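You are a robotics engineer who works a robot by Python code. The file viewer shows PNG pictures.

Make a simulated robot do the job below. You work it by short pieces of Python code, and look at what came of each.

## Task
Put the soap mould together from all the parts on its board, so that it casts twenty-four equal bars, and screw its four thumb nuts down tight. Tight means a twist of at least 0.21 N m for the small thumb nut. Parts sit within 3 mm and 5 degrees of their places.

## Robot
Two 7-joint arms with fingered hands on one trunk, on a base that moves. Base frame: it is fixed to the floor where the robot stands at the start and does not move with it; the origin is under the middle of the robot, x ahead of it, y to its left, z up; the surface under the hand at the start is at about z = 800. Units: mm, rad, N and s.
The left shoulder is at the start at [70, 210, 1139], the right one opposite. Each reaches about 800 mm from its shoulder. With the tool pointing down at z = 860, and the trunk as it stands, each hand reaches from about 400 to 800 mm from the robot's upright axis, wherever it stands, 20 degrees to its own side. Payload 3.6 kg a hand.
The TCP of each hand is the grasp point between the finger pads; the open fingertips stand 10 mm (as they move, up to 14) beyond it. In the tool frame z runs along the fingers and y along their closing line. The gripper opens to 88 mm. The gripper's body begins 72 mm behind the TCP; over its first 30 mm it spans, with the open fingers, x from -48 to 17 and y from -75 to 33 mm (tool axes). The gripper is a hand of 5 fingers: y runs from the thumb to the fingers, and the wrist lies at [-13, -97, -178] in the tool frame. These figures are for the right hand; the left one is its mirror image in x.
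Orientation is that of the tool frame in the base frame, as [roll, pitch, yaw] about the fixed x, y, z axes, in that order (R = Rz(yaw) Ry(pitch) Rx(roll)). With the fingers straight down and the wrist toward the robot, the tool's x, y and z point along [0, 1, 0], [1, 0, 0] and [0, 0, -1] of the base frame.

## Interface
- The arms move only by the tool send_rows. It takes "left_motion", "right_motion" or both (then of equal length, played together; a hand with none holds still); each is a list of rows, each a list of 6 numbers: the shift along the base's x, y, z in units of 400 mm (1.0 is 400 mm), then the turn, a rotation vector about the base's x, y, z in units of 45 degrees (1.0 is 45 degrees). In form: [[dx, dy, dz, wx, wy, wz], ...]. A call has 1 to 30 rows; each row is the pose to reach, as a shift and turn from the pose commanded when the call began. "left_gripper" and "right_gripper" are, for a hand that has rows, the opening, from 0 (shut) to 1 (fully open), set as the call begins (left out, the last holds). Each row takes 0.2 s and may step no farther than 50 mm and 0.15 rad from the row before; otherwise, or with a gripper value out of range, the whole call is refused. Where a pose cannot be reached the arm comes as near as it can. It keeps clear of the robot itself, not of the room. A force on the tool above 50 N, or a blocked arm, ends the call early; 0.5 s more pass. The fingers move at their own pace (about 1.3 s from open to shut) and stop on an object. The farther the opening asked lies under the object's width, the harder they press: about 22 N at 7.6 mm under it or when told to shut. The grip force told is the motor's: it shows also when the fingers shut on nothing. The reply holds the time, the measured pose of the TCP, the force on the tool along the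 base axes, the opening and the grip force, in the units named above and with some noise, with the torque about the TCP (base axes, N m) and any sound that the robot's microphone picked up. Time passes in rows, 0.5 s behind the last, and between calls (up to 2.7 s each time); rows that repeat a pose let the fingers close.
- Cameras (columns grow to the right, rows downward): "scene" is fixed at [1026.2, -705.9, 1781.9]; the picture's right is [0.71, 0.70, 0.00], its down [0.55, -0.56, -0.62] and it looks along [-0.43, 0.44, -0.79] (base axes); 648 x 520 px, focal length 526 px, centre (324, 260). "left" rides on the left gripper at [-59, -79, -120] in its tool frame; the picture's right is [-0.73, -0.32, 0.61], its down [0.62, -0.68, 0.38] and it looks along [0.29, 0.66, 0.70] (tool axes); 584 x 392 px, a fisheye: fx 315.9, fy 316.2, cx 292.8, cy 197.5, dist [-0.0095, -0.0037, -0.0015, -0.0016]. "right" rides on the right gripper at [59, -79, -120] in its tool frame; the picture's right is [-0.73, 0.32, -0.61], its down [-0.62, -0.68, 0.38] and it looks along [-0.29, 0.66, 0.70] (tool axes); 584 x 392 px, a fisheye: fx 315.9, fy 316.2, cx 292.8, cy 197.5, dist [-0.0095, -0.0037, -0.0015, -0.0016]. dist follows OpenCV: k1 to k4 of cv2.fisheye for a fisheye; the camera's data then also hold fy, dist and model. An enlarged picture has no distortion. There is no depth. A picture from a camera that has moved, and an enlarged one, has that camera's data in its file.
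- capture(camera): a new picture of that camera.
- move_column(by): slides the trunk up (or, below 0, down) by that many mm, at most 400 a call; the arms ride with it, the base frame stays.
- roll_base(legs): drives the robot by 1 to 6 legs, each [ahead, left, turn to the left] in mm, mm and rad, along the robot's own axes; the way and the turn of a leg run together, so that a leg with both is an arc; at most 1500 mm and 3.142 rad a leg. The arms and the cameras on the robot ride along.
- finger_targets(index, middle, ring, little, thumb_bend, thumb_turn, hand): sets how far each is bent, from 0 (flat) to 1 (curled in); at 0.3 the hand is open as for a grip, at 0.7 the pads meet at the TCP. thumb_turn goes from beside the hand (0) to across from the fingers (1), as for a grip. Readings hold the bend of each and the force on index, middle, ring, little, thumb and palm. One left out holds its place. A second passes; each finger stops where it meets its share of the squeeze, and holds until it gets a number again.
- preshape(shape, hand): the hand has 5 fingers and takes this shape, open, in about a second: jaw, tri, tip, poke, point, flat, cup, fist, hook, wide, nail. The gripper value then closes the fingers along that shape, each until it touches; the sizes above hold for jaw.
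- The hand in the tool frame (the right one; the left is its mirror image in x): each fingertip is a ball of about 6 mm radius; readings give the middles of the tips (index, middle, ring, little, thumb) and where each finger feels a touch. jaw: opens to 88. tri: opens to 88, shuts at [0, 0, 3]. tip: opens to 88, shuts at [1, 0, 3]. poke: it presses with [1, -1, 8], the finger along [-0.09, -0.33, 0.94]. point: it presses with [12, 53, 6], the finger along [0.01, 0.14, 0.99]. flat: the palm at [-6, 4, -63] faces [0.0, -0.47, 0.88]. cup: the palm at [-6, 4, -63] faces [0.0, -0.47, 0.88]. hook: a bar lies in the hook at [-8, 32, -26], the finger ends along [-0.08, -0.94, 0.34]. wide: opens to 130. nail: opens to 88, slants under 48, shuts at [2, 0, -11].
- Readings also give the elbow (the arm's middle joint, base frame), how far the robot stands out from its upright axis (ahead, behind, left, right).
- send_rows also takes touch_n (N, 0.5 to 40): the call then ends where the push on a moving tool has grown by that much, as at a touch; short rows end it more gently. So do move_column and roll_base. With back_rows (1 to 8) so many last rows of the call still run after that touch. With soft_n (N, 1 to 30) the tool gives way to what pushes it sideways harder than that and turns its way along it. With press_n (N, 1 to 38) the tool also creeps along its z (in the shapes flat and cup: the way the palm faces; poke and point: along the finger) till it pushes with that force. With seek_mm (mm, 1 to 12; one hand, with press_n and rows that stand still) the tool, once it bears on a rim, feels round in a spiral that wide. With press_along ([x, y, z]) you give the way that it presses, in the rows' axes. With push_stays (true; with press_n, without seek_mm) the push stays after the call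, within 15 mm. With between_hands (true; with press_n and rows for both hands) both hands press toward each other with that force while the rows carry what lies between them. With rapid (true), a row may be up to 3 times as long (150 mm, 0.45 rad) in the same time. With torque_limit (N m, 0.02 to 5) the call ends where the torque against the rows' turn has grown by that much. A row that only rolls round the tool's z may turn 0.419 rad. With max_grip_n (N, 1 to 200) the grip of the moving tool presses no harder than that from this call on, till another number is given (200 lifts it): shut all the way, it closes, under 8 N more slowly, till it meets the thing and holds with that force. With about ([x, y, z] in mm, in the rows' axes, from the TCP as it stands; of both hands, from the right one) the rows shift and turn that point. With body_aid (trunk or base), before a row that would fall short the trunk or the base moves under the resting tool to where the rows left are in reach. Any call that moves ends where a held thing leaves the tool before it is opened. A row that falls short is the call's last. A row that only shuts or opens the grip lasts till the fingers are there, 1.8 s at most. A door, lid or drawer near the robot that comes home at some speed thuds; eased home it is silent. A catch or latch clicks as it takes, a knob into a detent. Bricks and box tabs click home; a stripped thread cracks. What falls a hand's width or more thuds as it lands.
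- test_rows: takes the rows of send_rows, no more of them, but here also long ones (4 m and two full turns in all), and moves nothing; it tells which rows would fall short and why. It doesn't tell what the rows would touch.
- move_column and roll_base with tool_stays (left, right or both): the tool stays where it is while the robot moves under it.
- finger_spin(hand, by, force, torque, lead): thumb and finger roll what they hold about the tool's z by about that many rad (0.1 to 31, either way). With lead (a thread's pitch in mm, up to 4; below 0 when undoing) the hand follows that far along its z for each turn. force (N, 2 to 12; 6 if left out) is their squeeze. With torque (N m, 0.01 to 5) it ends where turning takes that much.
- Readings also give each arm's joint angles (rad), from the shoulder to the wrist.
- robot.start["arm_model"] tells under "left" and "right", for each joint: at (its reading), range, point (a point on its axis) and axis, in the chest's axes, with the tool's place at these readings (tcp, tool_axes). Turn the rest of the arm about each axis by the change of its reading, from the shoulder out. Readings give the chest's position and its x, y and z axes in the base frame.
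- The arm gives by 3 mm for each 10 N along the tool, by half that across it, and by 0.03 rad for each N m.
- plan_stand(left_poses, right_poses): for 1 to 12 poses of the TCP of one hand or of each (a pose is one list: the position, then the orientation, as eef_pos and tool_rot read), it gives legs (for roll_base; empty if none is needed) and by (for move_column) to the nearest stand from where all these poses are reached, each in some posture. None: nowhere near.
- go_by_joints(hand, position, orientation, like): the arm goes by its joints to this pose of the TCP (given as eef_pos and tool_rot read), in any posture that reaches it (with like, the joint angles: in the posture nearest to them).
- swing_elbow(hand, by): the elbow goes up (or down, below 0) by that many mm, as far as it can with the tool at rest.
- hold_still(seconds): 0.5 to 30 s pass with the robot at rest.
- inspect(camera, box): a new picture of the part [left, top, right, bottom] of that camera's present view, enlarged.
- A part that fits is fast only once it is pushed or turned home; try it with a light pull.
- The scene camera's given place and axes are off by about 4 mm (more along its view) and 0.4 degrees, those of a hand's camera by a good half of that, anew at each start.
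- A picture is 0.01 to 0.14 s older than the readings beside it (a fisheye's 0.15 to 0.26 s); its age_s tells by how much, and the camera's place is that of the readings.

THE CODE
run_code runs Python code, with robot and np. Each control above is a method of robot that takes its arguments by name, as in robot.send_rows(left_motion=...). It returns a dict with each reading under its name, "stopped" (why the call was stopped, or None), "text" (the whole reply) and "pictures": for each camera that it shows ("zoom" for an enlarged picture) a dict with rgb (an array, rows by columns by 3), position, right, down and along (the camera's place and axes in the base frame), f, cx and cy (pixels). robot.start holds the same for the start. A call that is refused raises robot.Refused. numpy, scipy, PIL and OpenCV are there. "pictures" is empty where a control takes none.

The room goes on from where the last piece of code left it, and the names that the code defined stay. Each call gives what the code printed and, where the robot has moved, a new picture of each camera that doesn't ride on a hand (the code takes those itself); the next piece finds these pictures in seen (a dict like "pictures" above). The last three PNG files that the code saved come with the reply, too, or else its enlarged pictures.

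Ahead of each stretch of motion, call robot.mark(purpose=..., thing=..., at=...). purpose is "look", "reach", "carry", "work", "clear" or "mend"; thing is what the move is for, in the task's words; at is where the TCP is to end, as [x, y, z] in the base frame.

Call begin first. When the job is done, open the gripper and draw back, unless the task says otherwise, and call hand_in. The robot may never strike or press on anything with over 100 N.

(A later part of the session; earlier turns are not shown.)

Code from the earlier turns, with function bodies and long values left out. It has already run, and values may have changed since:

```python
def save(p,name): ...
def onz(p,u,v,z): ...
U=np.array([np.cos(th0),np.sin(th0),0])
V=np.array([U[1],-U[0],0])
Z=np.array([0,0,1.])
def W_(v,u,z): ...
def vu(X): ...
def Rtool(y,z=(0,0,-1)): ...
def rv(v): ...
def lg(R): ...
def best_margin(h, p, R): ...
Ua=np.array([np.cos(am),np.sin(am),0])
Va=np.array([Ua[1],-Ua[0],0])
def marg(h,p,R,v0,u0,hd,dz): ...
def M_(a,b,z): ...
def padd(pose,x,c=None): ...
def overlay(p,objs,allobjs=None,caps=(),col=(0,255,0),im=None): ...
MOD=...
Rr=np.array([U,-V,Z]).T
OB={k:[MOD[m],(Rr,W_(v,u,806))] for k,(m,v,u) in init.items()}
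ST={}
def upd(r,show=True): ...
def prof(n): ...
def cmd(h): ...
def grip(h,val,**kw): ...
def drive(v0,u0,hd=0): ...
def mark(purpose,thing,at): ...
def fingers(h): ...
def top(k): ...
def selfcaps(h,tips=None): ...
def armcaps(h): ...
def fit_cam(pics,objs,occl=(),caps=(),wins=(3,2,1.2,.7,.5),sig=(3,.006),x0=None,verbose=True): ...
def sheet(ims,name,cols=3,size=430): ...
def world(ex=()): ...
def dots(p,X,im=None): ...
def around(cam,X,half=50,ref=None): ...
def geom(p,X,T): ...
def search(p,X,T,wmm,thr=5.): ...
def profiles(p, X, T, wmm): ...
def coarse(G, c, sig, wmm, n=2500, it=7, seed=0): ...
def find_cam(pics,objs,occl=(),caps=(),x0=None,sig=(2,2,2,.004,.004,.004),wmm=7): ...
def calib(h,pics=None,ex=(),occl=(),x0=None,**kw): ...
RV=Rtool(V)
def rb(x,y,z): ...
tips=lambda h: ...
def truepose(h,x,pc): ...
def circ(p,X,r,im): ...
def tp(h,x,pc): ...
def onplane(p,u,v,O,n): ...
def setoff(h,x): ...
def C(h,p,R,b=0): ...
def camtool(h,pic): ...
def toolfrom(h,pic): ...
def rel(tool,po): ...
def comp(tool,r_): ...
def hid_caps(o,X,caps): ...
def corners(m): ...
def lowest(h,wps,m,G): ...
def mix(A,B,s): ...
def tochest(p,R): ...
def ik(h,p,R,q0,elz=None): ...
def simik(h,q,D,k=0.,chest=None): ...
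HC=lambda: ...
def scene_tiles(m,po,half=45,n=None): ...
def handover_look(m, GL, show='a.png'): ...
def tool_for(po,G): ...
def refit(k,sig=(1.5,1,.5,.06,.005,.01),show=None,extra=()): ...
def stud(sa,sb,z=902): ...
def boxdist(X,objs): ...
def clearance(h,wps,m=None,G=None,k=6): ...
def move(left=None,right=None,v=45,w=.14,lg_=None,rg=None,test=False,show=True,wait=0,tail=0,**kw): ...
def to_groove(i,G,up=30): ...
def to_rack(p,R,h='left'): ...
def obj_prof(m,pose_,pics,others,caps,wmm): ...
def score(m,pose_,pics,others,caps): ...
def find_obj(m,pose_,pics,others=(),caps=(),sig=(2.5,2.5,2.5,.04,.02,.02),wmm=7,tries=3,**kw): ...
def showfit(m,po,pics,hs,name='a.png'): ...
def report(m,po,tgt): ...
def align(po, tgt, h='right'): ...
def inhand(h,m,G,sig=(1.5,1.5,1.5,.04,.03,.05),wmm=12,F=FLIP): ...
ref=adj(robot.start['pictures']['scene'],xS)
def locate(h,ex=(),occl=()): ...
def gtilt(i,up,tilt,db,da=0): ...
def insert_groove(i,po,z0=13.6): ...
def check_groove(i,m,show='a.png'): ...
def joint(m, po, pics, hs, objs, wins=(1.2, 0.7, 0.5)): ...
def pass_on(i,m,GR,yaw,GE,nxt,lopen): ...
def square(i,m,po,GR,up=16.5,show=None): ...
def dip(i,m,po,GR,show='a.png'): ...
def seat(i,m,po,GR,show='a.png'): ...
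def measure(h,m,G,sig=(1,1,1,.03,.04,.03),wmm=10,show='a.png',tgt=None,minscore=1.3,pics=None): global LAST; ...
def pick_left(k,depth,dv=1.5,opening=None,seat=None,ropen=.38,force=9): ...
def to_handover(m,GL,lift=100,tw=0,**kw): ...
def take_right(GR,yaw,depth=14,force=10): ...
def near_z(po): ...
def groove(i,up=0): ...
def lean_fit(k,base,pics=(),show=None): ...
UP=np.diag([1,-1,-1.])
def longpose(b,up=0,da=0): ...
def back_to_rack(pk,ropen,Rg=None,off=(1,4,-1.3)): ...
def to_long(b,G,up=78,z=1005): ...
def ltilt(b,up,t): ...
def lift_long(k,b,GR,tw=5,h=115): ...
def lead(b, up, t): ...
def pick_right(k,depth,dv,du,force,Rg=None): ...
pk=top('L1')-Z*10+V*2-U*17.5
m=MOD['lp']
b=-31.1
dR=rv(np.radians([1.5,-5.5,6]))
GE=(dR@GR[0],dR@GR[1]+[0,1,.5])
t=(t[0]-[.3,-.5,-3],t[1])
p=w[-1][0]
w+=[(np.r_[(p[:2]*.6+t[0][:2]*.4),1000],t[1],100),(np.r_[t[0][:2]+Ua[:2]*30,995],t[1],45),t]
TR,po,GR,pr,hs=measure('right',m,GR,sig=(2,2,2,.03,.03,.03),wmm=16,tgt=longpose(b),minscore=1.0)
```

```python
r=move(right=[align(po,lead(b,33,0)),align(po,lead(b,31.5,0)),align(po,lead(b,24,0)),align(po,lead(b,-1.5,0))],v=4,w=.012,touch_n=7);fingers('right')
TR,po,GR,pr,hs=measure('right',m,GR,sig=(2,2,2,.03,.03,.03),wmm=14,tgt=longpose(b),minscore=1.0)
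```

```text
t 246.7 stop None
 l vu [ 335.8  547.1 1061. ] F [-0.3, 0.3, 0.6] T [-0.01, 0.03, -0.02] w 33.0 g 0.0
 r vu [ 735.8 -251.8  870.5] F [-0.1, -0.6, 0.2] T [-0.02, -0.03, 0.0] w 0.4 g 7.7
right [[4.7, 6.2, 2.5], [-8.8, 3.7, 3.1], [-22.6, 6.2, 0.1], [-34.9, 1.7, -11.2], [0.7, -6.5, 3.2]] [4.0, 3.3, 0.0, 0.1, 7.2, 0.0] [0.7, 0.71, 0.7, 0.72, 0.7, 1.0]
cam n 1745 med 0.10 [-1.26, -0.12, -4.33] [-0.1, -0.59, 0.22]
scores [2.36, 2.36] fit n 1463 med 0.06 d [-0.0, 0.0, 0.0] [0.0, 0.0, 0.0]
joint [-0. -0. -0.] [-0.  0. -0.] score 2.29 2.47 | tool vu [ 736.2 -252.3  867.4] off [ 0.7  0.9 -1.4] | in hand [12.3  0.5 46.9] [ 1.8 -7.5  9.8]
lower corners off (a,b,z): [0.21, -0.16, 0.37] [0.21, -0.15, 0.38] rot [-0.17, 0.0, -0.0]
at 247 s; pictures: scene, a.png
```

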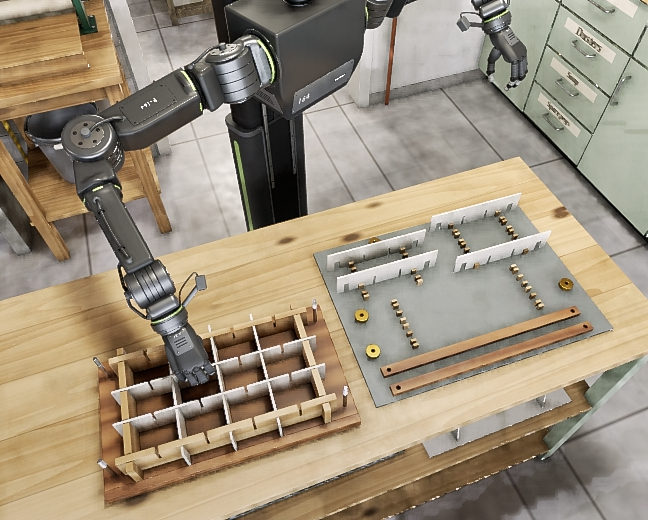

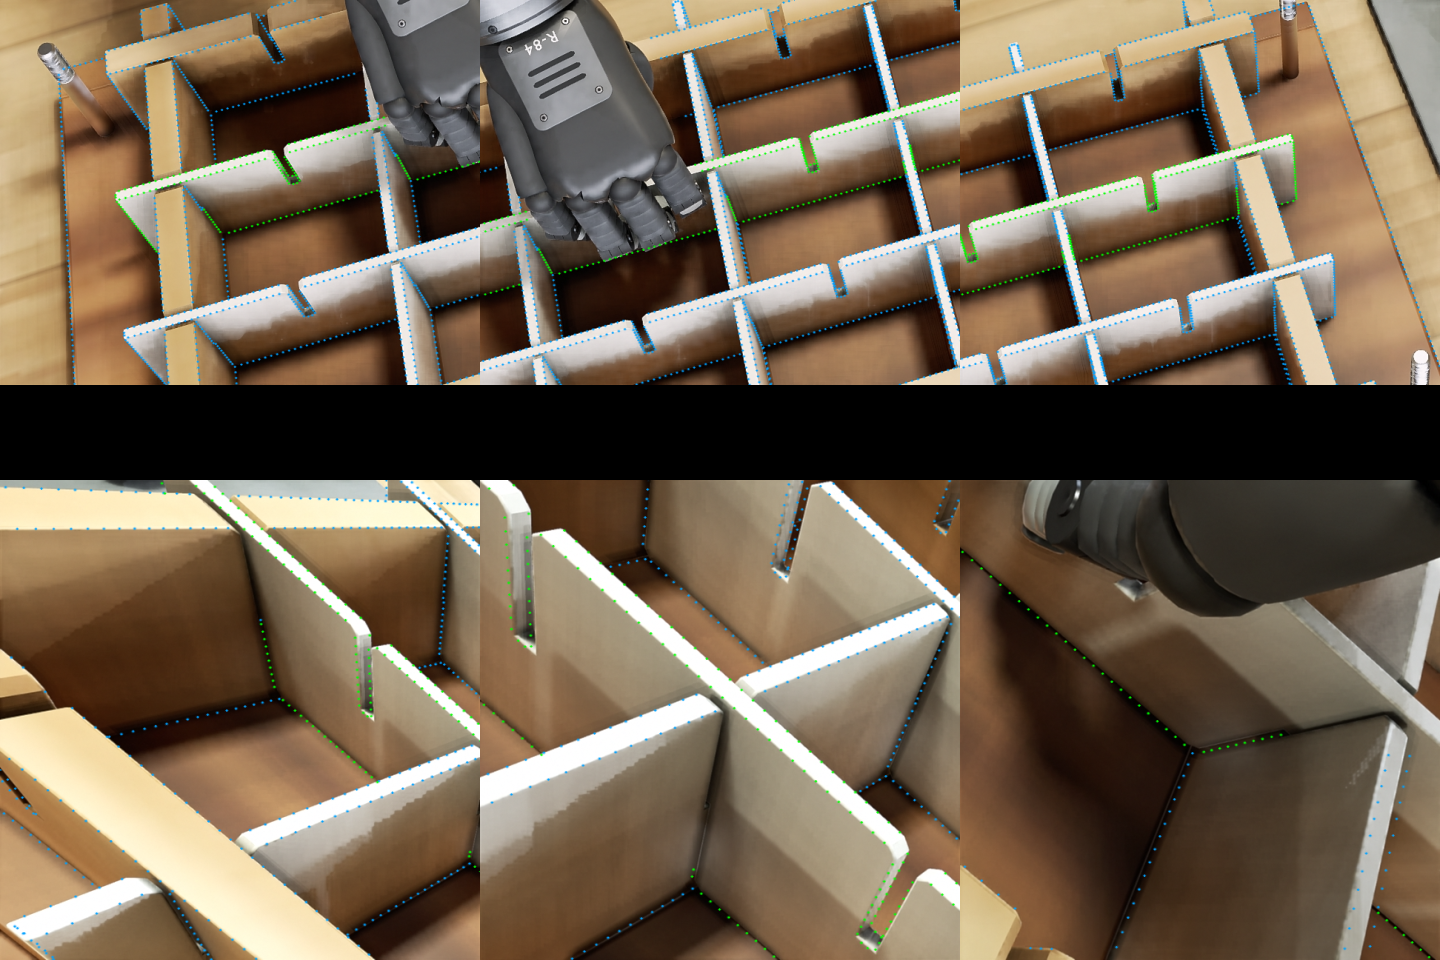

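```python
OB['M1']=[m,longpose(b)]
TILT=np.radians(10);RS=Rtool(V,-Z*np.cos(TILT)-U*np.sin(TILT))
SA=[126.9,42.3,-42.3,-126.9]
RSP=rv(-np.radians(.23)*Ua)@np.array([-Va,-Ua,Z]).T
def shortpose(j,up=0): return RSP,M_(SA[j]+.1,0,822.4+up)
GS=rel((W_(0,4,862-8),RS),(Rr,W_(-1.8,0,806)));print(GS[1],np.degrees(lg(GS[0]@UP)),np.linalg.det(RSP))
GSE=(rv(np.radians([0,0,7]))@GS[0],rv(np.radians([0,0,7]))@GS[1])
for k in('A3','A1','B4','B0'):
    print(k,[(u0,round(float(min(marg('right',top(k)+U*4+Z*dz,RS,100,u0,0,0)[0] for dz in(-8,100))),2)) for u0 in range(-200,401,50)])
for j in range(4):
    print(j,[(u0,round(float(min(marg('right',*tool_for(shortpose(j,dz),GSE),100,u0,0,0)[0] for dz in(0,100))),2)) for u0 in range(-350,251,50)])
```

```text
[ 4.4 -1.8 48. ] [ 0. 10. -0.] 1.0000000000000002
A3 [(-200, -0.22), (-150, -9.0), (-100, -0.08), (-50, 0.16), (0, 0.31), (50, 0.47), (100, 0.63), (150, 0.78), (200, 0.89), (250, 0.83), (300, 0.8), (350, 0.72), (400, 0.71)]
A1 [(-200, -9.0), (-150, -9.0), (-100, -0.25), (-50, -0.01), (0, 0.25), (50, 0.34), (100, 0.42), (150, 0.56), (200, 0.65), (250, 0.67), (300, 0.6), (350, 0.5), (400, 0.49)]
B4 [(-200, -2.82), (-150, -2.36), (-100, -1.89), (-50, -1.44), (0, -0.99), (50, -0.54), (100, -0.11), (150, -9.0), (200, 0.16), (250, 0.32), (300, 0.48), (350, 0.64), (400, 0.8)]
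B0 [(-200, -2.48), (-150, -2.0), (-100, -1.51), (-50, -1.03), (0, -0.55), (50, -9.0), (100, -9.0), (150, -9.0), (200, -0.17), (250, 0.09), (300, 0.24), (350, 0.39), (400, 0.39)]
0 [(-350, 0.32), (-300, 0.44), (-250, 0.49), (-200, 0.5), (-150, 0.49), (-100, 0.46), (-50, 0.41), (0, 0.35), (50, 0.27), (100, 0.17), (150, 0.06), (200, -0.07), (250, -0.24)]
1 [(-350, 0.48), (-300, 0.51), (-250, 0.5), (-200, 0.48), (-150, 0.43), (-100, 0.37), (-50, 0.3), (0, 0.21), (50, 0.1), (100, -0.02), (150, -0.17), (200, -0.08), (250, -0.37)]
2 [(-350, 0.51), (-300, 0.49), (-250, 0.45), (-200, 0.4), (-150, 0.33), (-100, 0.24), (-50, 0.14), (0, 0.03), (50, -0.12), (100, -0.31), (150, -0.26), (200, -0.57), (250, -0.89)]
3 [(-350, 0.47), (-300, 0.42), (-250, 0.36), (-200, 0.28), (-150, 0.18), (-100, 0.07), (-50, -0.06), (0, -0.23), (50, -0.16), (100, -0.46), (150, -0.78), (200, -1.12), (250, -1.48)]
at 247 s; pictures: none, as the robot has not moved
```

```python
import inspect as _ins
import dis
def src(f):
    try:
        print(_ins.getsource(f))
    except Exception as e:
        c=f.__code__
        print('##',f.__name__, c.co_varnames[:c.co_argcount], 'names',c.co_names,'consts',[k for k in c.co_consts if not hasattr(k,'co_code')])
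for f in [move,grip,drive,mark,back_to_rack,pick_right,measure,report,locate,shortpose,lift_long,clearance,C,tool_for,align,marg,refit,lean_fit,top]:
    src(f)
np.set_printoptions(precision=3,suppress=True,linewidth=160)
print(MOD['sp'].keys() if isinstance(MOD['sp'],dict) else type(MOD['sp']))
for k in OB: print(k, vu(OB[k][1][1]))
p=robot.capture(camera='scene')
pp=p['pictures']['scene']; save(pp,'a.png')
```

```text
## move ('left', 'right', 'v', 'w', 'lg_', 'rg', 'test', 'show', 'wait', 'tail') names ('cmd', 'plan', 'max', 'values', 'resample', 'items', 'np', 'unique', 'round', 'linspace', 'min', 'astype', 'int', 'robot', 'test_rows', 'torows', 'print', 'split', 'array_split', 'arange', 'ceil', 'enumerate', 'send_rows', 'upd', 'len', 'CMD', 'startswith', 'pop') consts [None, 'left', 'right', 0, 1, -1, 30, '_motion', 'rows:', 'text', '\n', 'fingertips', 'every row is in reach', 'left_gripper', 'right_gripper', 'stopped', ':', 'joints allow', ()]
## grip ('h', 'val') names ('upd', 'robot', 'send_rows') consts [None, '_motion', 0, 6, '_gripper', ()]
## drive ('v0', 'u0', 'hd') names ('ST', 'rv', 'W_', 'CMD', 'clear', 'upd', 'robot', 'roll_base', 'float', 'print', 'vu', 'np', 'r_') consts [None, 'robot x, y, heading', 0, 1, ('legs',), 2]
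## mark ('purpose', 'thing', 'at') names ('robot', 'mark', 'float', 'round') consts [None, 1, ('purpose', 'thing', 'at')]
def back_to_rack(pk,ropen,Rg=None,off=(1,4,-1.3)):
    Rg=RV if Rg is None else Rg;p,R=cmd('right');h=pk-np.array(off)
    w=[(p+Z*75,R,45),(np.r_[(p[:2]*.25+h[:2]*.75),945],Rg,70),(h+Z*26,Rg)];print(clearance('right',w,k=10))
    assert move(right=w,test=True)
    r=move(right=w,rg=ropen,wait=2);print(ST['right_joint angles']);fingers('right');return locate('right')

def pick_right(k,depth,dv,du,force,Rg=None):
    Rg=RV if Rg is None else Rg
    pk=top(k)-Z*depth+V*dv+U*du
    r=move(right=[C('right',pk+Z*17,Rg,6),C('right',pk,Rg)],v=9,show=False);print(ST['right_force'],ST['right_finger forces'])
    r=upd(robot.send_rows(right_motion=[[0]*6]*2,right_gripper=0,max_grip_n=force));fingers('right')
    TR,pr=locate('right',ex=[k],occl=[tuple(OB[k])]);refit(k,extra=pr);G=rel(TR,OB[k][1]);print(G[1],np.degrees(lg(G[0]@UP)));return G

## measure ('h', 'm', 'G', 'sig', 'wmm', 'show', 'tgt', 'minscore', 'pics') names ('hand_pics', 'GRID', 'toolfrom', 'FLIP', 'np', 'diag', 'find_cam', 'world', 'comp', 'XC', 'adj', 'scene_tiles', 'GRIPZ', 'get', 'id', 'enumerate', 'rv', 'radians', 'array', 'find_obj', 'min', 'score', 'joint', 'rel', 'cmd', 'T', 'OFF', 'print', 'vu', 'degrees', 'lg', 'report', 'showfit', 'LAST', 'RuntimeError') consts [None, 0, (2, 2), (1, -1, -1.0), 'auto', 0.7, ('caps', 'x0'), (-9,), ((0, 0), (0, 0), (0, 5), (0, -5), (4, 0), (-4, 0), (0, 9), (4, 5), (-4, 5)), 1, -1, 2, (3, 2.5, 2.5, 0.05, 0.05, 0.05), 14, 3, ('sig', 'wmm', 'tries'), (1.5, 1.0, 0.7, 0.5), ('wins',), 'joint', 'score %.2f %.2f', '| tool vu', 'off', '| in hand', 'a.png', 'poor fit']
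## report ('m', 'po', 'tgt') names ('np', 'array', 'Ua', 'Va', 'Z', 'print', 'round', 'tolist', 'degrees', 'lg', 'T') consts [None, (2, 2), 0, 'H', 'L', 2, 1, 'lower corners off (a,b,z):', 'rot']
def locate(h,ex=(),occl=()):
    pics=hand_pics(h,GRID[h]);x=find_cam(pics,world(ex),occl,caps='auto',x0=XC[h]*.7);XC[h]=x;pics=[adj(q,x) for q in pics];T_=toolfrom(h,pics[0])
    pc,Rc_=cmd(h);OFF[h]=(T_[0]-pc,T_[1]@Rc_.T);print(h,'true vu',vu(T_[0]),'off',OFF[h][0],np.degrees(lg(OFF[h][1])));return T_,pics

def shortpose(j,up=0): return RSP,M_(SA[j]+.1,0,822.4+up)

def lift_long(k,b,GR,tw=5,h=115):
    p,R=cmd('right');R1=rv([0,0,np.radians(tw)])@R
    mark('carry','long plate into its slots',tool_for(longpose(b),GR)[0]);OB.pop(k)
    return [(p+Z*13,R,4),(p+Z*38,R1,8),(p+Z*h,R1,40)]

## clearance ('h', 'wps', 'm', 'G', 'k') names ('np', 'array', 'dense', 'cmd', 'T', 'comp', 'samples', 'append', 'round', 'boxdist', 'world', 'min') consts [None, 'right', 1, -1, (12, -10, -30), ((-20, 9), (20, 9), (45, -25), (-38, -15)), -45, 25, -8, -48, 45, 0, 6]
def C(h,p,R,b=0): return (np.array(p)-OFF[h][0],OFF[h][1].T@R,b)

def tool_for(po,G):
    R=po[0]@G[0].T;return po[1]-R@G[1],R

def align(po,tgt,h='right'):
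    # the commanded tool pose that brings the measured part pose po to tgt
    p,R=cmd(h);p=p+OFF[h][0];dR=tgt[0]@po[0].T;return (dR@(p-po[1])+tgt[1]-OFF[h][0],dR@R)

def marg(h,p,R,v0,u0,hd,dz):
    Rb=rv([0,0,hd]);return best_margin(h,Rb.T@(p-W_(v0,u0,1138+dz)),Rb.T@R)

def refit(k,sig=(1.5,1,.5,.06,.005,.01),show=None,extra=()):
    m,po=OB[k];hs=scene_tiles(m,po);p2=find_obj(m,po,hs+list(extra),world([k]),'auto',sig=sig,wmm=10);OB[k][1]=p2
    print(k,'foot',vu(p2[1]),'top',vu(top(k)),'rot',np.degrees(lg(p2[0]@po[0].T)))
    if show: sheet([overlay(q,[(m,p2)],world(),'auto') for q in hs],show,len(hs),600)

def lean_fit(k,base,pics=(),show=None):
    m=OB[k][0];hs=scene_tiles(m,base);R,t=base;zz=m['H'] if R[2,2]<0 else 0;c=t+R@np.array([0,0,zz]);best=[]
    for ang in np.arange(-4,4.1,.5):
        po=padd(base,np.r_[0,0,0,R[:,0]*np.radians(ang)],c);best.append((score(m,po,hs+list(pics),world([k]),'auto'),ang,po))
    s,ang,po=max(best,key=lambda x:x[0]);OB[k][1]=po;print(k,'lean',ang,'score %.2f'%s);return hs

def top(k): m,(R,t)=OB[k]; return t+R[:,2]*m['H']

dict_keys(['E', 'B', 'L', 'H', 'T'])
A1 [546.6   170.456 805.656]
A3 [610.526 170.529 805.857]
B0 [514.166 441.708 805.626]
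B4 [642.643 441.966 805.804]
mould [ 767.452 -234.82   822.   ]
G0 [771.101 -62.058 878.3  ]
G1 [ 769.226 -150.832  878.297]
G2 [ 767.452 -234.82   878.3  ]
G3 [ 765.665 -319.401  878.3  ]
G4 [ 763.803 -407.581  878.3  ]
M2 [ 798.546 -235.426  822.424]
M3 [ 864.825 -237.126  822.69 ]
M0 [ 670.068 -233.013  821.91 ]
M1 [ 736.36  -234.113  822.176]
at 247 s; pictures: a.png
```

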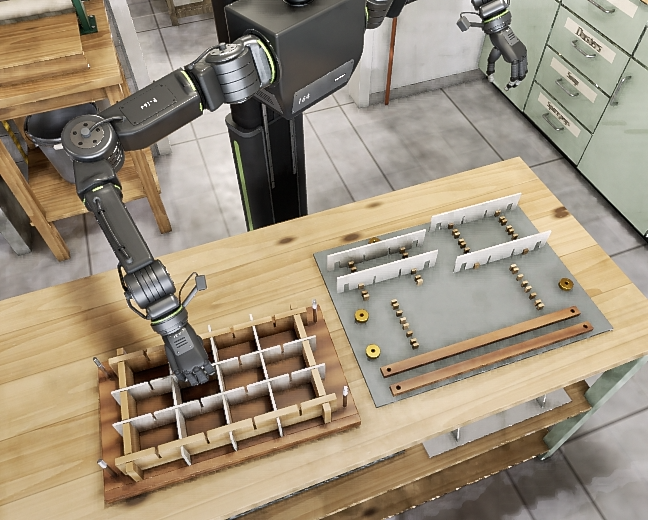

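```python
m=MOD['sp'];print(m['L'],m['H'],m['T']);print(m['B'])
print({k:(MOD[k]['L'],MOD[k]['H'],MOD[k]['T']) for k in MOD if 'L' in MOD[k]})
print(OB['M2'][0]['B'])
print(SA,RSP,Ua,Va,U,V)
for k in ['A1','A3','B0','B4']: print(k,OB[k][1][0].T@U,OB[k][1][0].T@Z,vu(top(k)))
q1=around('scene',M_(0,0,860),270,ref);q2=around('scene',W_(640,310,830),330,ref)
save(q1,'a.png');save(q2,'b.png')
print(ST['robot x, y, heading'],ST['trunk travel left (down, up)'])
```

```text
238.5 56 4
[[[-119.25   -2.      0.  ]
  [-103.7     2.     56.  ]]

 [[-104.2    -2.     28.5 ]
  [ -90.6     2.     56.  ]]

 [[ -91.1    -2.      0.  ]
  [ -33.4     2.     56.  ]]

 [[ -33.9    -2.     28.5 ]
  [ -28.3     2.     56.  ]]

 [[ -28.8    -2.      0.  ]
  [  28.8     2.     56.  ]]

 [[  28.3    -2.     28.5 ]
  [  33.9     2.     56.  ]]

 [[  33.4    -2.      0.  ]
  [  91.1     2.     56.  ]]

 [[  90.6    -2.     28.5 ]
  [ 104.2     2.     56.  ]]

 [[ 103.7    -2.      0.  ]
  [ 119.25    2.     56.  ]]]
{'tw': (238.5, 68, 12), 'tp': (238.5, 68, 4), 'sp': (238.5, 56, 4), 'lw': (389.6, 56, 12), 'lp': (389.6, 56, 4)}
[[[-194.8   -2.     0. ]
  [-179.1    2.    56. ]]

 [[-179.6   -2.    28.5]
  [-166.     2.    56. ]]

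 [[-166.5   -2.     0. ]
  [-129.2    2.    56. ]]

 [[-129.7   -2.     0. ]
  [-124.1    2.    27.5]]

 [[-124.6   -2.     0. ]
  [ -86.9    2.    56. ]]

 [[ -87.4   -2.    28.5]
  [ -81.8    2.    56. ]]

 [[ -82.3   -2.     0. ]
  [ -44.6    2.    56. ]]

 [[ -45.1   -2.     0. ]
  [ -39.5    2.    27.5]]

 [[ -40.    -2.     0. ]
  [  -2.3    2.    56. ]]

 [[  -2.8   -2.    28.5]
  [   2.8    2.    56. ]]

 [[   2.3   -2.     0. ]
  [  40.     2.    56. ]]

 [[  39.5   -2.     0. ]
  [  45.1    2.    27.5]]

 [[  44.6   -2.     0. ]
  [  82.3    2.    56. ]]

 [[  81.8   -2.    28.5]
  [  87.4    2.    56. ]]

 [[  86.9   -2.     0. ]
  [ 124.6    2.    56. ]]

 [[ 124.1   -2.     0. ]
  [ 129.7    2.    27.5]]

 [[ 129.2   -2.     0. ]
  [ 166.5    2.    56. ]]

 [[ 166.    -2.    28.5]
  [ 179.6    2.    56. ]]

 [[ 179.1   -2.     0. ]
  [ 194.8    2.    56. ]]]
[126.9, 42.3, -42.3, -126.9] [[-0.884 -0.468 -0.004]
 [ 0.468 -0.884  0.002]
 [-0.004  0.     1.   ]] [0.468 0.884 0.   ] [ 0.884 -0.468  0.   ] [0.449 0.893 0.   ] [ 0.893 -0.449  0.   ]
A1 [ 1.    -0.001 -0.001] [0.001 0.002 1.   ] [546.709 170.409 861.656]
A3 [ 1.    -0.001 -0.001] [0.001 0.008 1.   ] [610.965 170.489 861.855]
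B0 [ 1.    -0.001 -0.001] [0.001 0.002 1.   ] [514.266 441.667 861.626]
B4 [ 1.    -0.001  0.   ] [-0.     0.001  1.   ] [642.698 441.967 861.804]
Traceback (most recent call last):
  File "code95", line 7, in <module>
    q1=around('scene',M_(0,0,860),270,ref);q2=around('scene',W_(640,310,830),330,ref)
  File "code18", line 10, in around
    u=int(np.clip(u,half,W-half));v=int(np.clip(v,half,H-half));z=insp(cam,[u-half,v-half,u+half,v+half]);z['blur']=2.2;return z
                                                                  ~~~~^^^^^^^^^^^^^^^^^^^^^^^^^^^^^^^^^^^
  File "code2", line 3, in insp
    r=robot.inspect(camera=cam,box=box); z=r['pictures']['zoom']
Refused: -20 is not a number from 0 to 520
at 247 s; pictures: none, as the robot has not moved
```

```python
q1=around('scene',M_(0,0,860),140,ref);q2=around('scene',W_(680,310,830),150,ref)
save(q1,'a.png');save(q2,'b.png')
print(ST['robot x, y, heading'],ST['trunk travel left (down, up)'])
```

```text
[136.7, 39.3, -0.001] [-703.0, 237.0]
at 247 s; pictures: a.png, b.png
```

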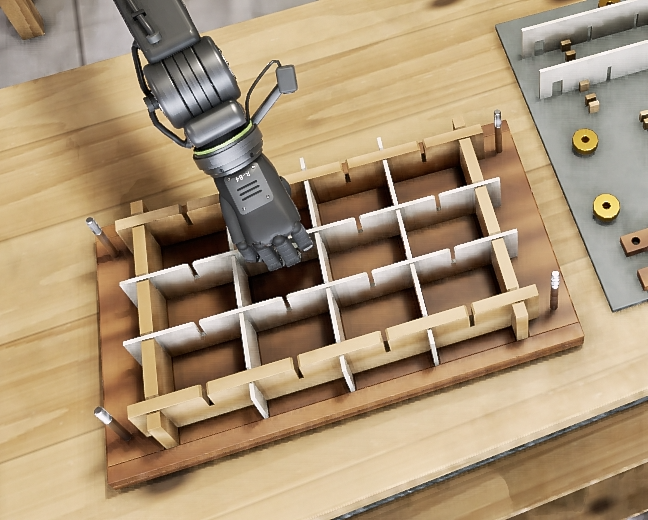

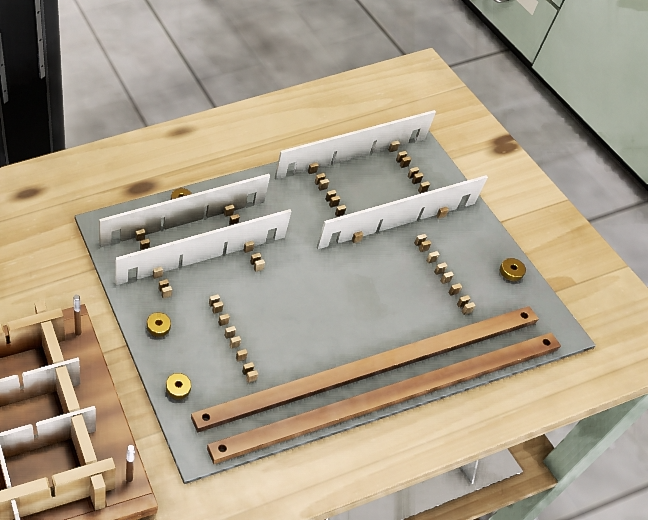

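```python
pk=top('A3')-Z*8+V*1.8+U*4
mark('reach','short divider',pk)
TR,pr=back_to_rack(pk,.22,Rg=RS)
refit('A3',extra=pr)
refit('A1',extra=pr)
sheet([overlay(q,world(),world(),'auto') for q in pr],'a.png',3,430)
```

```text
[1, 1, 3, 13, 21, 40, 53, 54, 57, 57, 37, 37, 52, 52, 37, 29, 23, 18]
14 rows: ['every row is in reach']
t 252.2 stop None
 l vu [ 337.17   548.928 1060.2  ] F [0.5, -0.1, 0.0] T [-0.01, 0.02, 0.01] w 33.0 g 0.0
 r vu [613.607 172.035 880.7  ] F [-0.3, -0.1, -0.2] T [0.01, -0.02, 0.01] w 19.3 g 0.1
[1.911, 0.445, -2.353, 2.011, 1.035, -1.311, 2.105]
right [[5.3, 15.7, 3.7], [-8.9, 16.3, 2.6], [-22.5, 16.4, 0.1], [-35.9, 18.3, -10.0], [0.1, -15.9, 1.8]] [0.1, 0.1, 0.0, 0.1, 0.0, 0.0] [0.61, 0.61, 0.61, 0.61, 0.61, 1.0]
cam n 1097 med 0.06 [0.04, 1.61, -1.75] [-0.17, 0.2, 0.13]
right true vu [612.725 173.696 879.158] off [ 0.608  3.309 -1.997] [-0.025  0.42   0.391]
scores [2.21, 2.2] fit n 1414 med 0.06 d [0.0, -0.0, 0.0] [-0.0, -0.0, 0.0]
A3 foot [610.926 170.523 805.824] top [610.983 170.511 861.824] rot [-0.201 -0.337  0.012]
scores [2.27, 2.27] fit n 1126 med 0.05 d [-0.0, 0.0, 0.0] [-0.0, 0.0, -0.0]
A1 foot [546.551 170.465 805.647] top [546.691 170.41  861.647] rot [ 0.022  0.025 -0.029]
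at 252 s; pictures: scene, a.png
```

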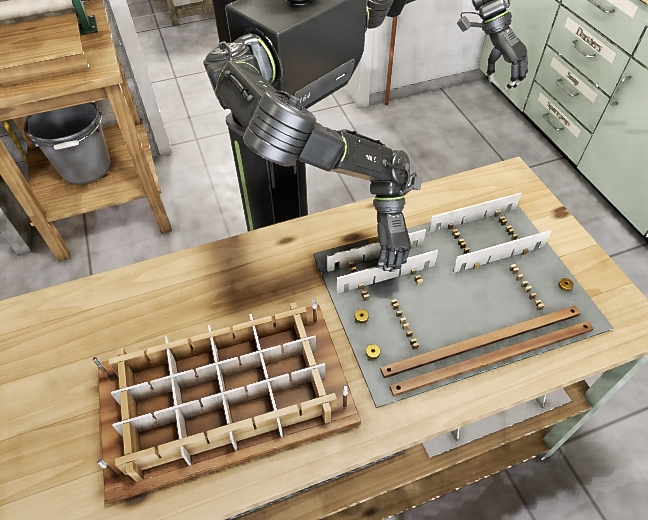

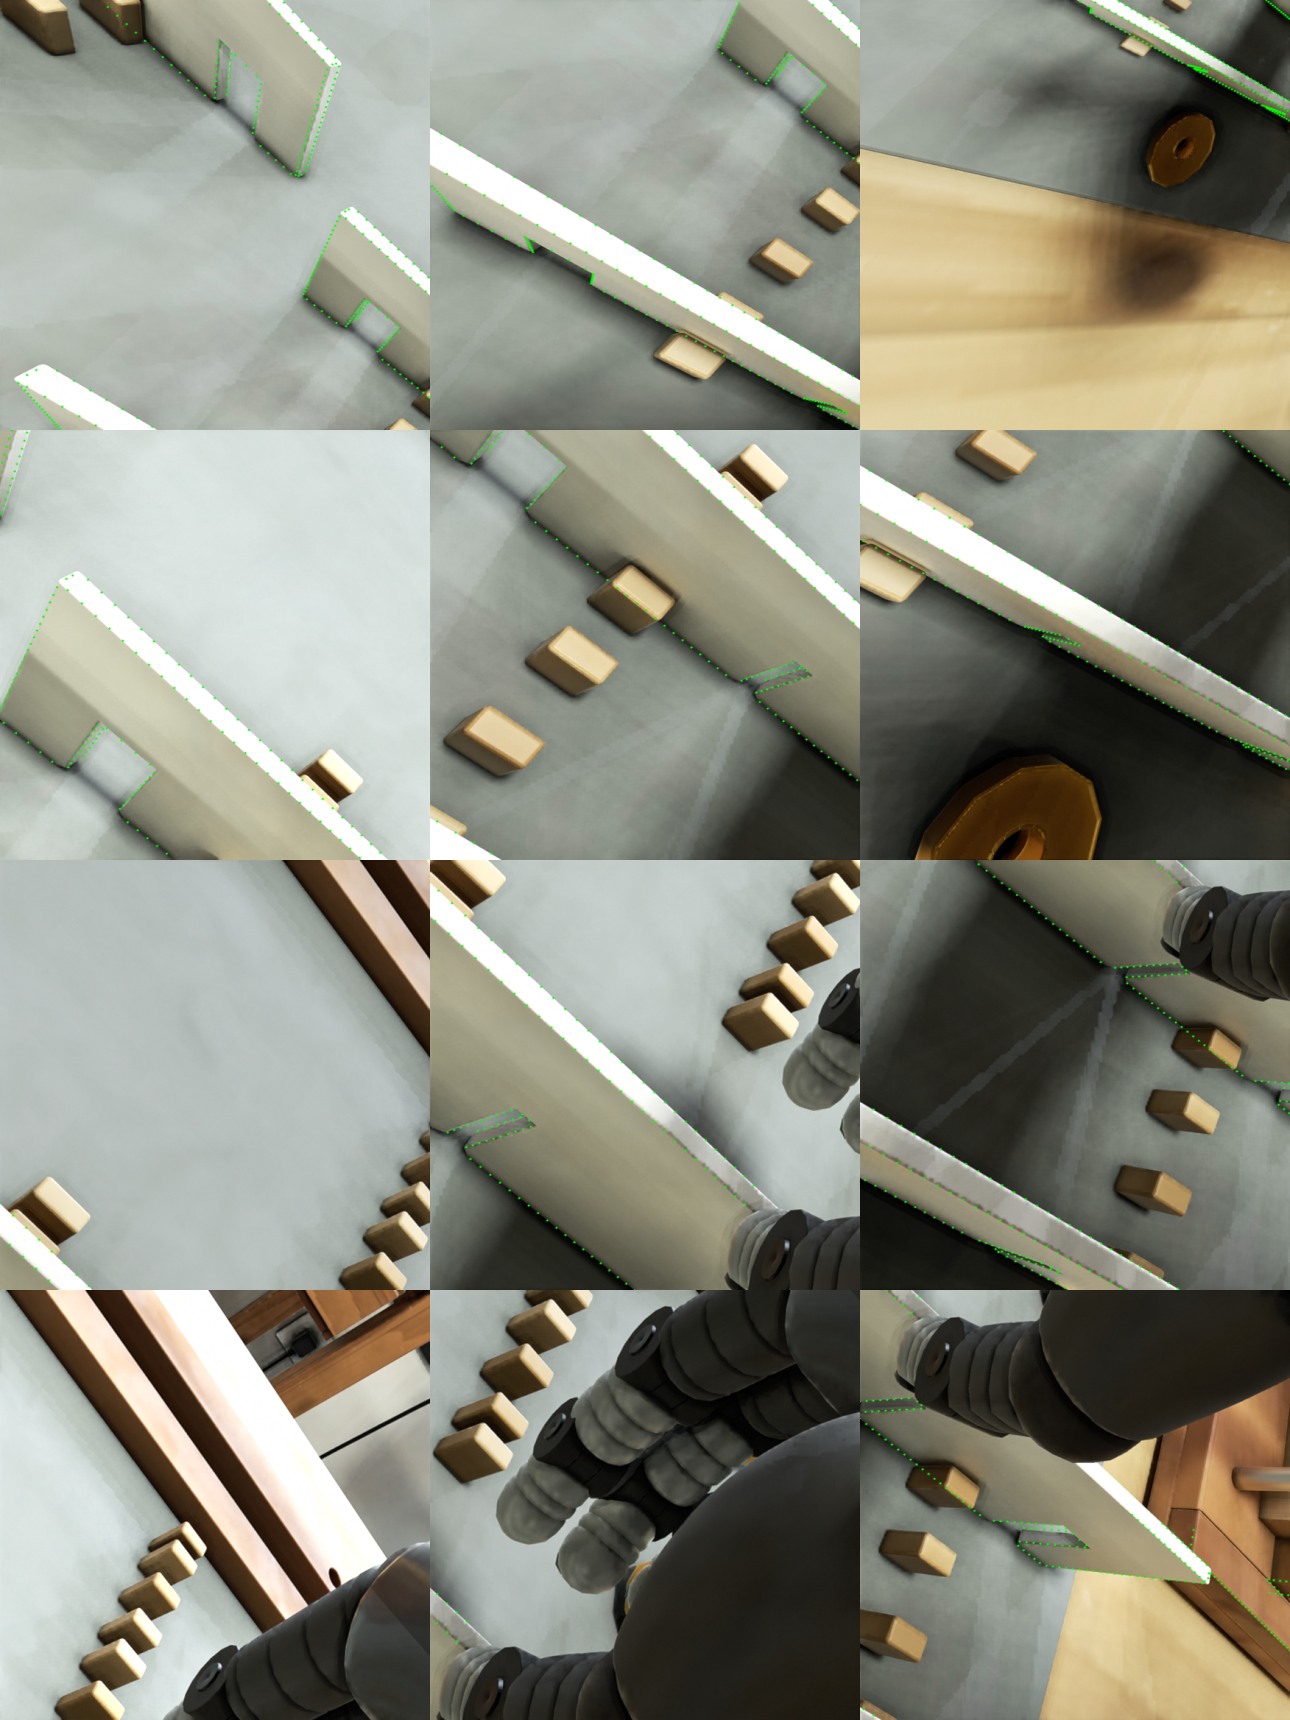

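```python
PRn0=pr
G=pick_right('A3',8,1.8,4,8,Rg=RS)
print(G[0],G[1])
print(ST['right_joint angles'])
q1=around('scene',M_(0,0,860),140,ref);save(q1,'a.png')
```

```text
[0.4, 0.5, 0.8] [0.0, 0.1, 0.0, 0.1, 0.0, 0.1]
t 255.3 stop None
 l vu [ 337.036  548.972 1060.2  ] F [0.8, 0.6, 0.1] T [0.02, -0.01, 0.01] w 33.0 g 0.0
 r vu [614.234 171.678 855.5  ] F [-0.8, -1.1, -0.1] T [-0.03, 0.0, 0.06] w 1.3 g 8.2
right [[4.5, 5.1, 2.6], [-10.2, 4.3, 2.8], [-23.8, 4.6, 0.9], [-35.8, 2.4, -9.6], [0.3, -8.5, 1.8]] [3.1, 1.7, 2.1, 0.0, 7.4, 0.0] [0.7, 0.7, 0.7, 0.71, 0.69, 1.0]
cam n 408 med 0.04 [-0.67, 2.88, -1.3] [-0.29, 0.19, 0.17]
right true vu [612.608 174.53  853.834] off [ 0.46   3.406 -1.987] [-0.304  0.27   0.302]
scores [2.04, 2.04] fit n 1087 med 0.05 d [-0.0, -0.01, 0.0] [-0.0, 0.0, 0.0]
A3 foot [610.982 170.326 806.607] top [612.543 170.175 862.585] rot [ 0.814  1.314 -0.271]
[ 4.205 -1.834 47.219] [ 1.865 10.33  -0.035]
[[ 0.984 -0.004 -0.179]
 [ 0.002 -0.999  0.032]
 [-0.179 -0.032 -0.983]] [ 4.205 -1.834 47.219]
[1.862, 0.412, -2.384, 1.981, 0.991, -1.293, 2.161]
at 255 s; pictures: scene, a.png
```

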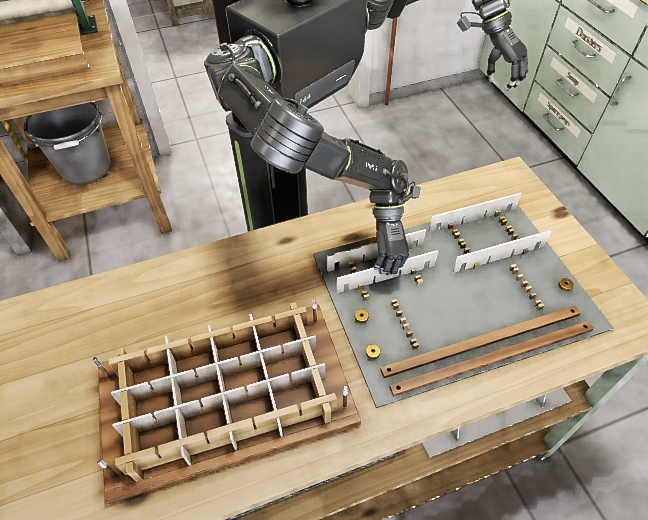

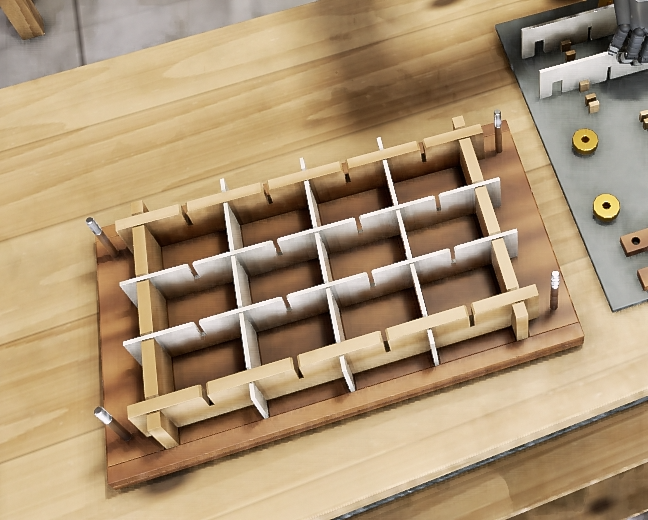

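```python
for uv_ in [(165,231),(66,264),(380,107),(245,228),(308,215)]:
    print(uv_,vu(onz(ref,*uv_,0)))
print(ST['stands out'])
print(vu(np.r_[ST['robot x, y, heading'][:2],0]))
for j in range(4):
    p,R=tool_for(shortpose(j,0),GSE);p2,R2=tool_for(shortpose(j,115),GSE)
    print(j,vu(p),[(u0,np.round(marg('right',p,R,100,u0,0,0),2),np.round(marg('right',p2,R2,100,u0,0,0),2)) for u0 in (100,50,0,-50,-100,-150,-200,-250)])
print(np.degrees(lg(R@RS.T)))
```

```text
(165, 231) [-466.494 -379.13     0.   ]
(66, 264) [-416.019 -807.793    0.   ]
(380, 107) [-992.516  874.989   -0.   ]
(245, 228) [-367.473  -34.648    0.   ]
(308, 215) [-351.12   257.499    0.   ]
[529.0, 267.0, 584.0, 386.0]
[104.438  96.602   0.   ]
Traceback (most recent call last):
  File "code99", line 8, in <module>
    print(j,vu(p),[(u0,np.round(marg('right',p,R,100,u0,0,0),2),np.round(marg('right',p2,R2,100,u0,0,0),2)) for u0 in (100,50,0,-50,-100,-150,-200,-250)])
                       ~~~~~~~~^^^^^^^^^^^^^^^^^^^^^^^^^^^^^^^^
ValueError: setting an array element with a sequence. The requested array has an inhomogeneous shape after 1 dimensions. The detected shape was (3,) + inhomogeneous part.
at 255 s; pictures: none, as the robot has not moved
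```

```python
print(marg('right',*tool_for(shortpose(3,0),GSE),100,-190,0,0))
for j in range(4):
    p,R=tool_for(shortpose(j,0),GSE);p2,R2=tool_for(shortpose(j,115),GSE)
    print(j,vu(p),[(u0,round(float(marg('right',p,R,100,u0,0,0)[0]),2),round(float(marg('right',p2,R2,100,u0,0,0)[0]),2)) for u0 in (100,50,0,-50,-100,-150,-200,-250)])
print(np.degrees(lg(R@RS.T)))
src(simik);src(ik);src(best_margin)
```

```text
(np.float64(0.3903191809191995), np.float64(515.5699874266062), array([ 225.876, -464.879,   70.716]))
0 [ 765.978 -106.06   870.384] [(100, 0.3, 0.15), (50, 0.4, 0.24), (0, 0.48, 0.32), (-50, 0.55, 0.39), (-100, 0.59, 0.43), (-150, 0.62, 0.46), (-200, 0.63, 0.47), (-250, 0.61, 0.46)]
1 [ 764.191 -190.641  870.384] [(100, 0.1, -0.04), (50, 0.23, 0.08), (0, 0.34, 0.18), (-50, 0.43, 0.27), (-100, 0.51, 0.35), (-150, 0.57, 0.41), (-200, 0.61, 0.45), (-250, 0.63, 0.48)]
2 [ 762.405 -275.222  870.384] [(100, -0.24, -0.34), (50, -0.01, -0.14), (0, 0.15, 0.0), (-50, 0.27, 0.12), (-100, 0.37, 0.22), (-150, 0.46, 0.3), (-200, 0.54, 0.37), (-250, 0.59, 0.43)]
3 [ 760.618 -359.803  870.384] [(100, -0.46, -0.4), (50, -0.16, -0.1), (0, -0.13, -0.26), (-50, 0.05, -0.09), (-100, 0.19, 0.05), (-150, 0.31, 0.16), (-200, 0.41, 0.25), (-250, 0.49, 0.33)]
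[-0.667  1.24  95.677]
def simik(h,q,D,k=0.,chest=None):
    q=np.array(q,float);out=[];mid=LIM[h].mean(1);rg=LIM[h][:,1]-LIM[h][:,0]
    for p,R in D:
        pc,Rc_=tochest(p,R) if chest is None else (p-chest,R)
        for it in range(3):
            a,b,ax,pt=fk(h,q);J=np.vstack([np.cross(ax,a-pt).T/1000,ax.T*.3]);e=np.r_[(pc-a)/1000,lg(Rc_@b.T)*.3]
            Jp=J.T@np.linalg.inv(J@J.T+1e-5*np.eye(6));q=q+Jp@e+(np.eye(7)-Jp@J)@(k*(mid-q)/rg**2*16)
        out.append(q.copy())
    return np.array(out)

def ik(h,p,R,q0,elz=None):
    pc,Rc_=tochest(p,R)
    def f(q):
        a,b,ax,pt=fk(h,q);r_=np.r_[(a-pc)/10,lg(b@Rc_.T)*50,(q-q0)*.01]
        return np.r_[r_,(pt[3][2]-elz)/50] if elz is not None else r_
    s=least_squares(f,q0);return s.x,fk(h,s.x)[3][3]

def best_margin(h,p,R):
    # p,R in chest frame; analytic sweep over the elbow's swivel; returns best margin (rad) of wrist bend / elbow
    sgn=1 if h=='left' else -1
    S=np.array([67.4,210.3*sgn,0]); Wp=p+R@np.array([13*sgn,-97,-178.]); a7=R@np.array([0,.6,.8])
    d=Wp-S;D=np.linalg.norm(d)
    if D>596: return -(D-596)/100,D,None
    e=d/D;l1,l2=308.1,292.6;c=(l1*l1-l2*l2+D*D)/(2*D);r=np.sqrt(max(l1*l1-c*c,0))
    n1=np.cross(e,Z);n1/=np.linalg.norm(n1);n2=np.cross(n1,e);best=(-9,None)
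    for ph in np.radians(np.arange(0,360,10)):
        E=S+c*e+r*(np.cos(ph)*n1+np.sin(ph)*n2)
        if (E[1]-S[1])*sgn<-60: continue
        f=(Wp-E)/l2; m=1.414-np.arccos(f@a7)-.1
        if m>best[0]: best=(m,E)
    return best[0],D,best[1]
at 255 s; pictures: none, as the robot has not moved
```

```python
def here(): return vu(np.r_[ST['robot x, y, heading'][:2],0])[:2]
def carry_short(k,j,u0,v0=102,up=108,Ge=None):
    Ge=GSE if Ge is None else Ge
    p,R=cmd('right');R1=rv([0,0,np.radians(4)])@R
    pt,Rt=tool_for(shortpose(j,up),Ge);h=here();pre=pt-np.array([0,-1,-2.5])+U*(h[1]-u0)+V*(h[0]-v0)
    w=[(p+Z*13,R,4),(p+Z*38,R1,8),(np.r_[p[:2],pre[2]-15],R1,35),(pre,Rt)]
    mm=OB.pop(k)
    print(clearance('right',w,mm[0],Ge,k=8))
    if not move(right=w,test=True):
        OB[k]=mm;raise RuntimeError('reach')
    mark('carry','short divider into its slots',tool_for(shortpose(j,0),Ge)[0])
    r=move(right=w);fingers('right');print(ST['right_joint angles'])
    if r['stopped']: raise RuntimeError('stopped')
    drive(v0,u0)
carry_short('A3',3,-200)
TR,po,G,pr,hs=measure('right',MOD['sp'],GSE,tgt=shortpose(3,108))
```

```text
[39, 39, 39, 39, 39, 39, 39, 39, 39, 39, 39, 39, 40, 40, 40, 41, 41, 41, 41, 41, 43, 45, 48, 60, 72, 57, 27, 48, 49, 38, 32]
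16 rows: ['every row is in reach']
t 259.2 stop None
 l vu [ 337.487  547.185 1061.   ] F [0.3, 0.1, 0.3] T [0.0, 0.02, -0.01] w 33.0 g 0.1
 r vu [761.653 -62.789 980.5  ] F [0.0, 0.1, -1.0] T [-0.02, -0.03, 0.0] w 0.9 g 8.0
right [[4.5, 5.1, 2.6], [-10.2, 4.3, 2.8], [-23.1, 3.1, -0.7], [-36.6, 1.7, -10.1], [0.2, -7.2, 2.7]] [4.8, 1.3, 1.2, 0.0, 7.1, 0.0] [0.7, 0.71, 0.71, 0.72, 0.69, 1.0]
[1.951, 1.306, -2.072, 1.372, 2.267, -1.112, -1.401]
t 261.6 stop None
 l vu [ 334.38   248.349 1060.7  ] F [-0.7, 0.9, -0.2] T [-0.01, -0.02, 0.01] w 33.0 g 0.1
 r vu [ 758.946 -360.64   980.3  ] F [0.3, 1.2, -0.4] T [0.01, 0.01, 0.01] w 0.9 g 7.9
[1.3, -223.2, -0.001] [ 101.413 -198.835    0.   ]
cam n 3761 med 0.12 [-2.38, 0.27, -2.89] [-0.18, -0.53, 0.16]
scores [1.96, 1.96] fit n 740 med 0.05 d [0.01, -0.01, -0.0] [-0.0, -0.0, -0.0]
scores [1.96, 1.96] fit n 799 med 0.09 d [0.01, 0.0, -0.01] [0.0, -0.0, -0.0]
joint [ 0.095 -0.09  -0.011] [ 0.036  0.051 -0.125] score 1.90 1.96 | tool vu [ 757.778 -360.885  977.998] off [-1.154  0.306 -2.302] | in hand [ 3.396 -2.727 45.277] [1.275 9.91  6.5  ]
lower corners off (a,b,z): [-1.47, -1.77, 3.42] [-3.09, -1.75, 1.6] rot [-0.44, -1.68, 0.38]
at 262 s; pictures: scene, a.png
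```

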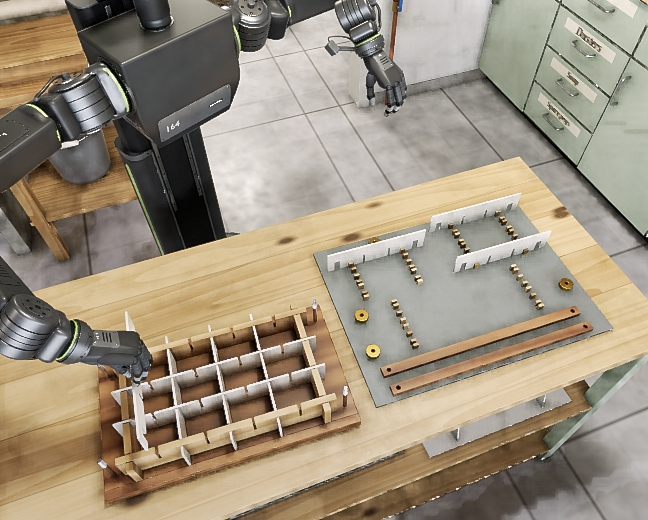

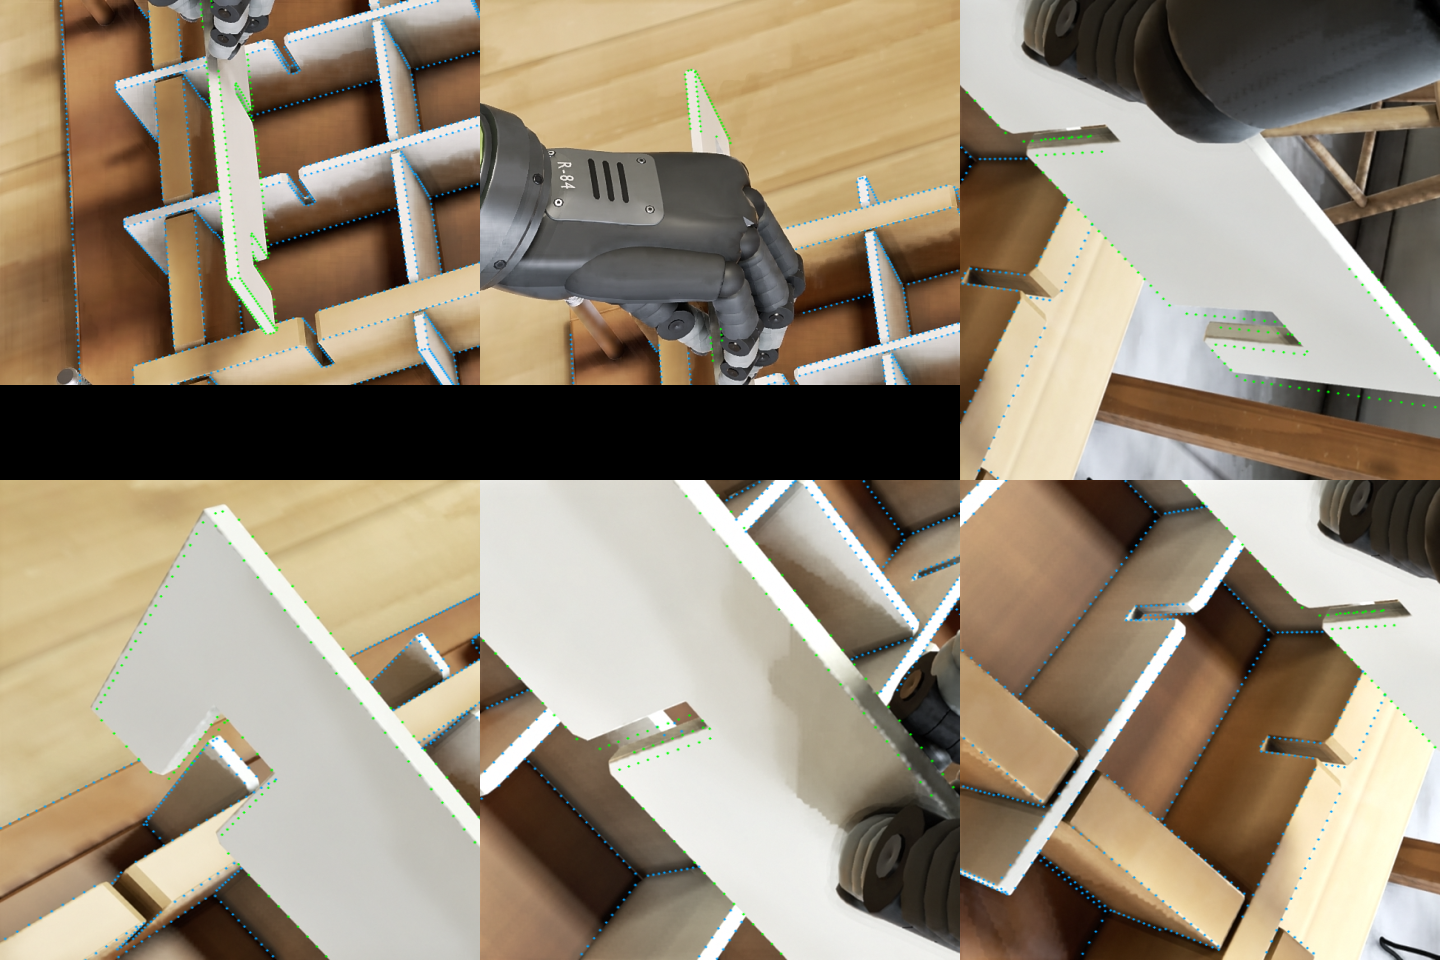

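```python
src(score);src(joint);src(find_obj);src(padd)
m=MOD['sp']
for dx in np.arange(-4,4.1,.5):
    p2=(po[0],po[1]+po[0][:,0]*dx);print(dx,round(score(m,p2,pr,world(),'auto'),3),round(score(m,p2,hs,world(),'auto'),3))
print(type(LAST))
```

```text
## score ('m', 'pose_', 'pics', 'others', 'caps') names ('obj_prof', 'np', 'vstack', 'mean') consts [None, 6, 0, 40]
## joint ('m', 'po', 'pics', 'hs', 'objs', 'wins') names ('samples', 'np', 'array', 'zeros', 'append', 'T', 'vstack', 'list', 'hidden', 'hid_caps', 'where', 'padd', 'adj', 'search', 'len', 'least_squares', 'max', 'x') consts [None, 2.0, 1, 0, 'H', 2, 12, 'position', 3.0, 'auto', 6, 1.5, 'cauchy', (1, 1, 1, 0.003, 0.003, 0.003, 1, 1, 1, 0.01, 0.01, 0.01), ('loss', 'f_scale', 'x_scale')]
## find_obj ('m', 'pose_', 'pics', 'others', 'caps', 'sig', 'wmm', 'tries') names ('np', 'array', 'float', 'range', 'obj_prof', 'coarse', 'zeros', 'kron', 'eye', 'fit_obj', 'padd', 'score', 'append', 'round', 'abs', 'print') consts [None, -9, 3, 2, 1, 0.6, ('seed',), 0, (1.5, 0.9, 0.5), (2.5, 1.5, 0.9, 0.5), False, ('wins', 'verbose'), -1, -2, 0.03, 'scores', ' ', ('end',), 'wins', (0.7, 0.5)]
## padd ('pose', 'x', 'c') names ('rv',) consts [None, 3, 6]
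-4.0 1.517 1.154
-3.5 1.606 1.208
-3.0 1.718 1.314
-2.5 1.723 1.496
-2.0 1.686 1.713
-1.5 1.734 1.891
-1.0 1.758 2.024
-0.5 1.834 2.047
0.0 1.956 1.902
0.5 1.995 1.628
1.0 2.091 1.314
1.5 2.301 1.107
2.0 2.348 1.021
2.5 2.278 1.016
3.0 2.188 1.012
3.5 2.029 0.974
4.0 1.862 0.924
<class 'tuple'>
at 262 s; pictures: none, as the robot has not moved
```

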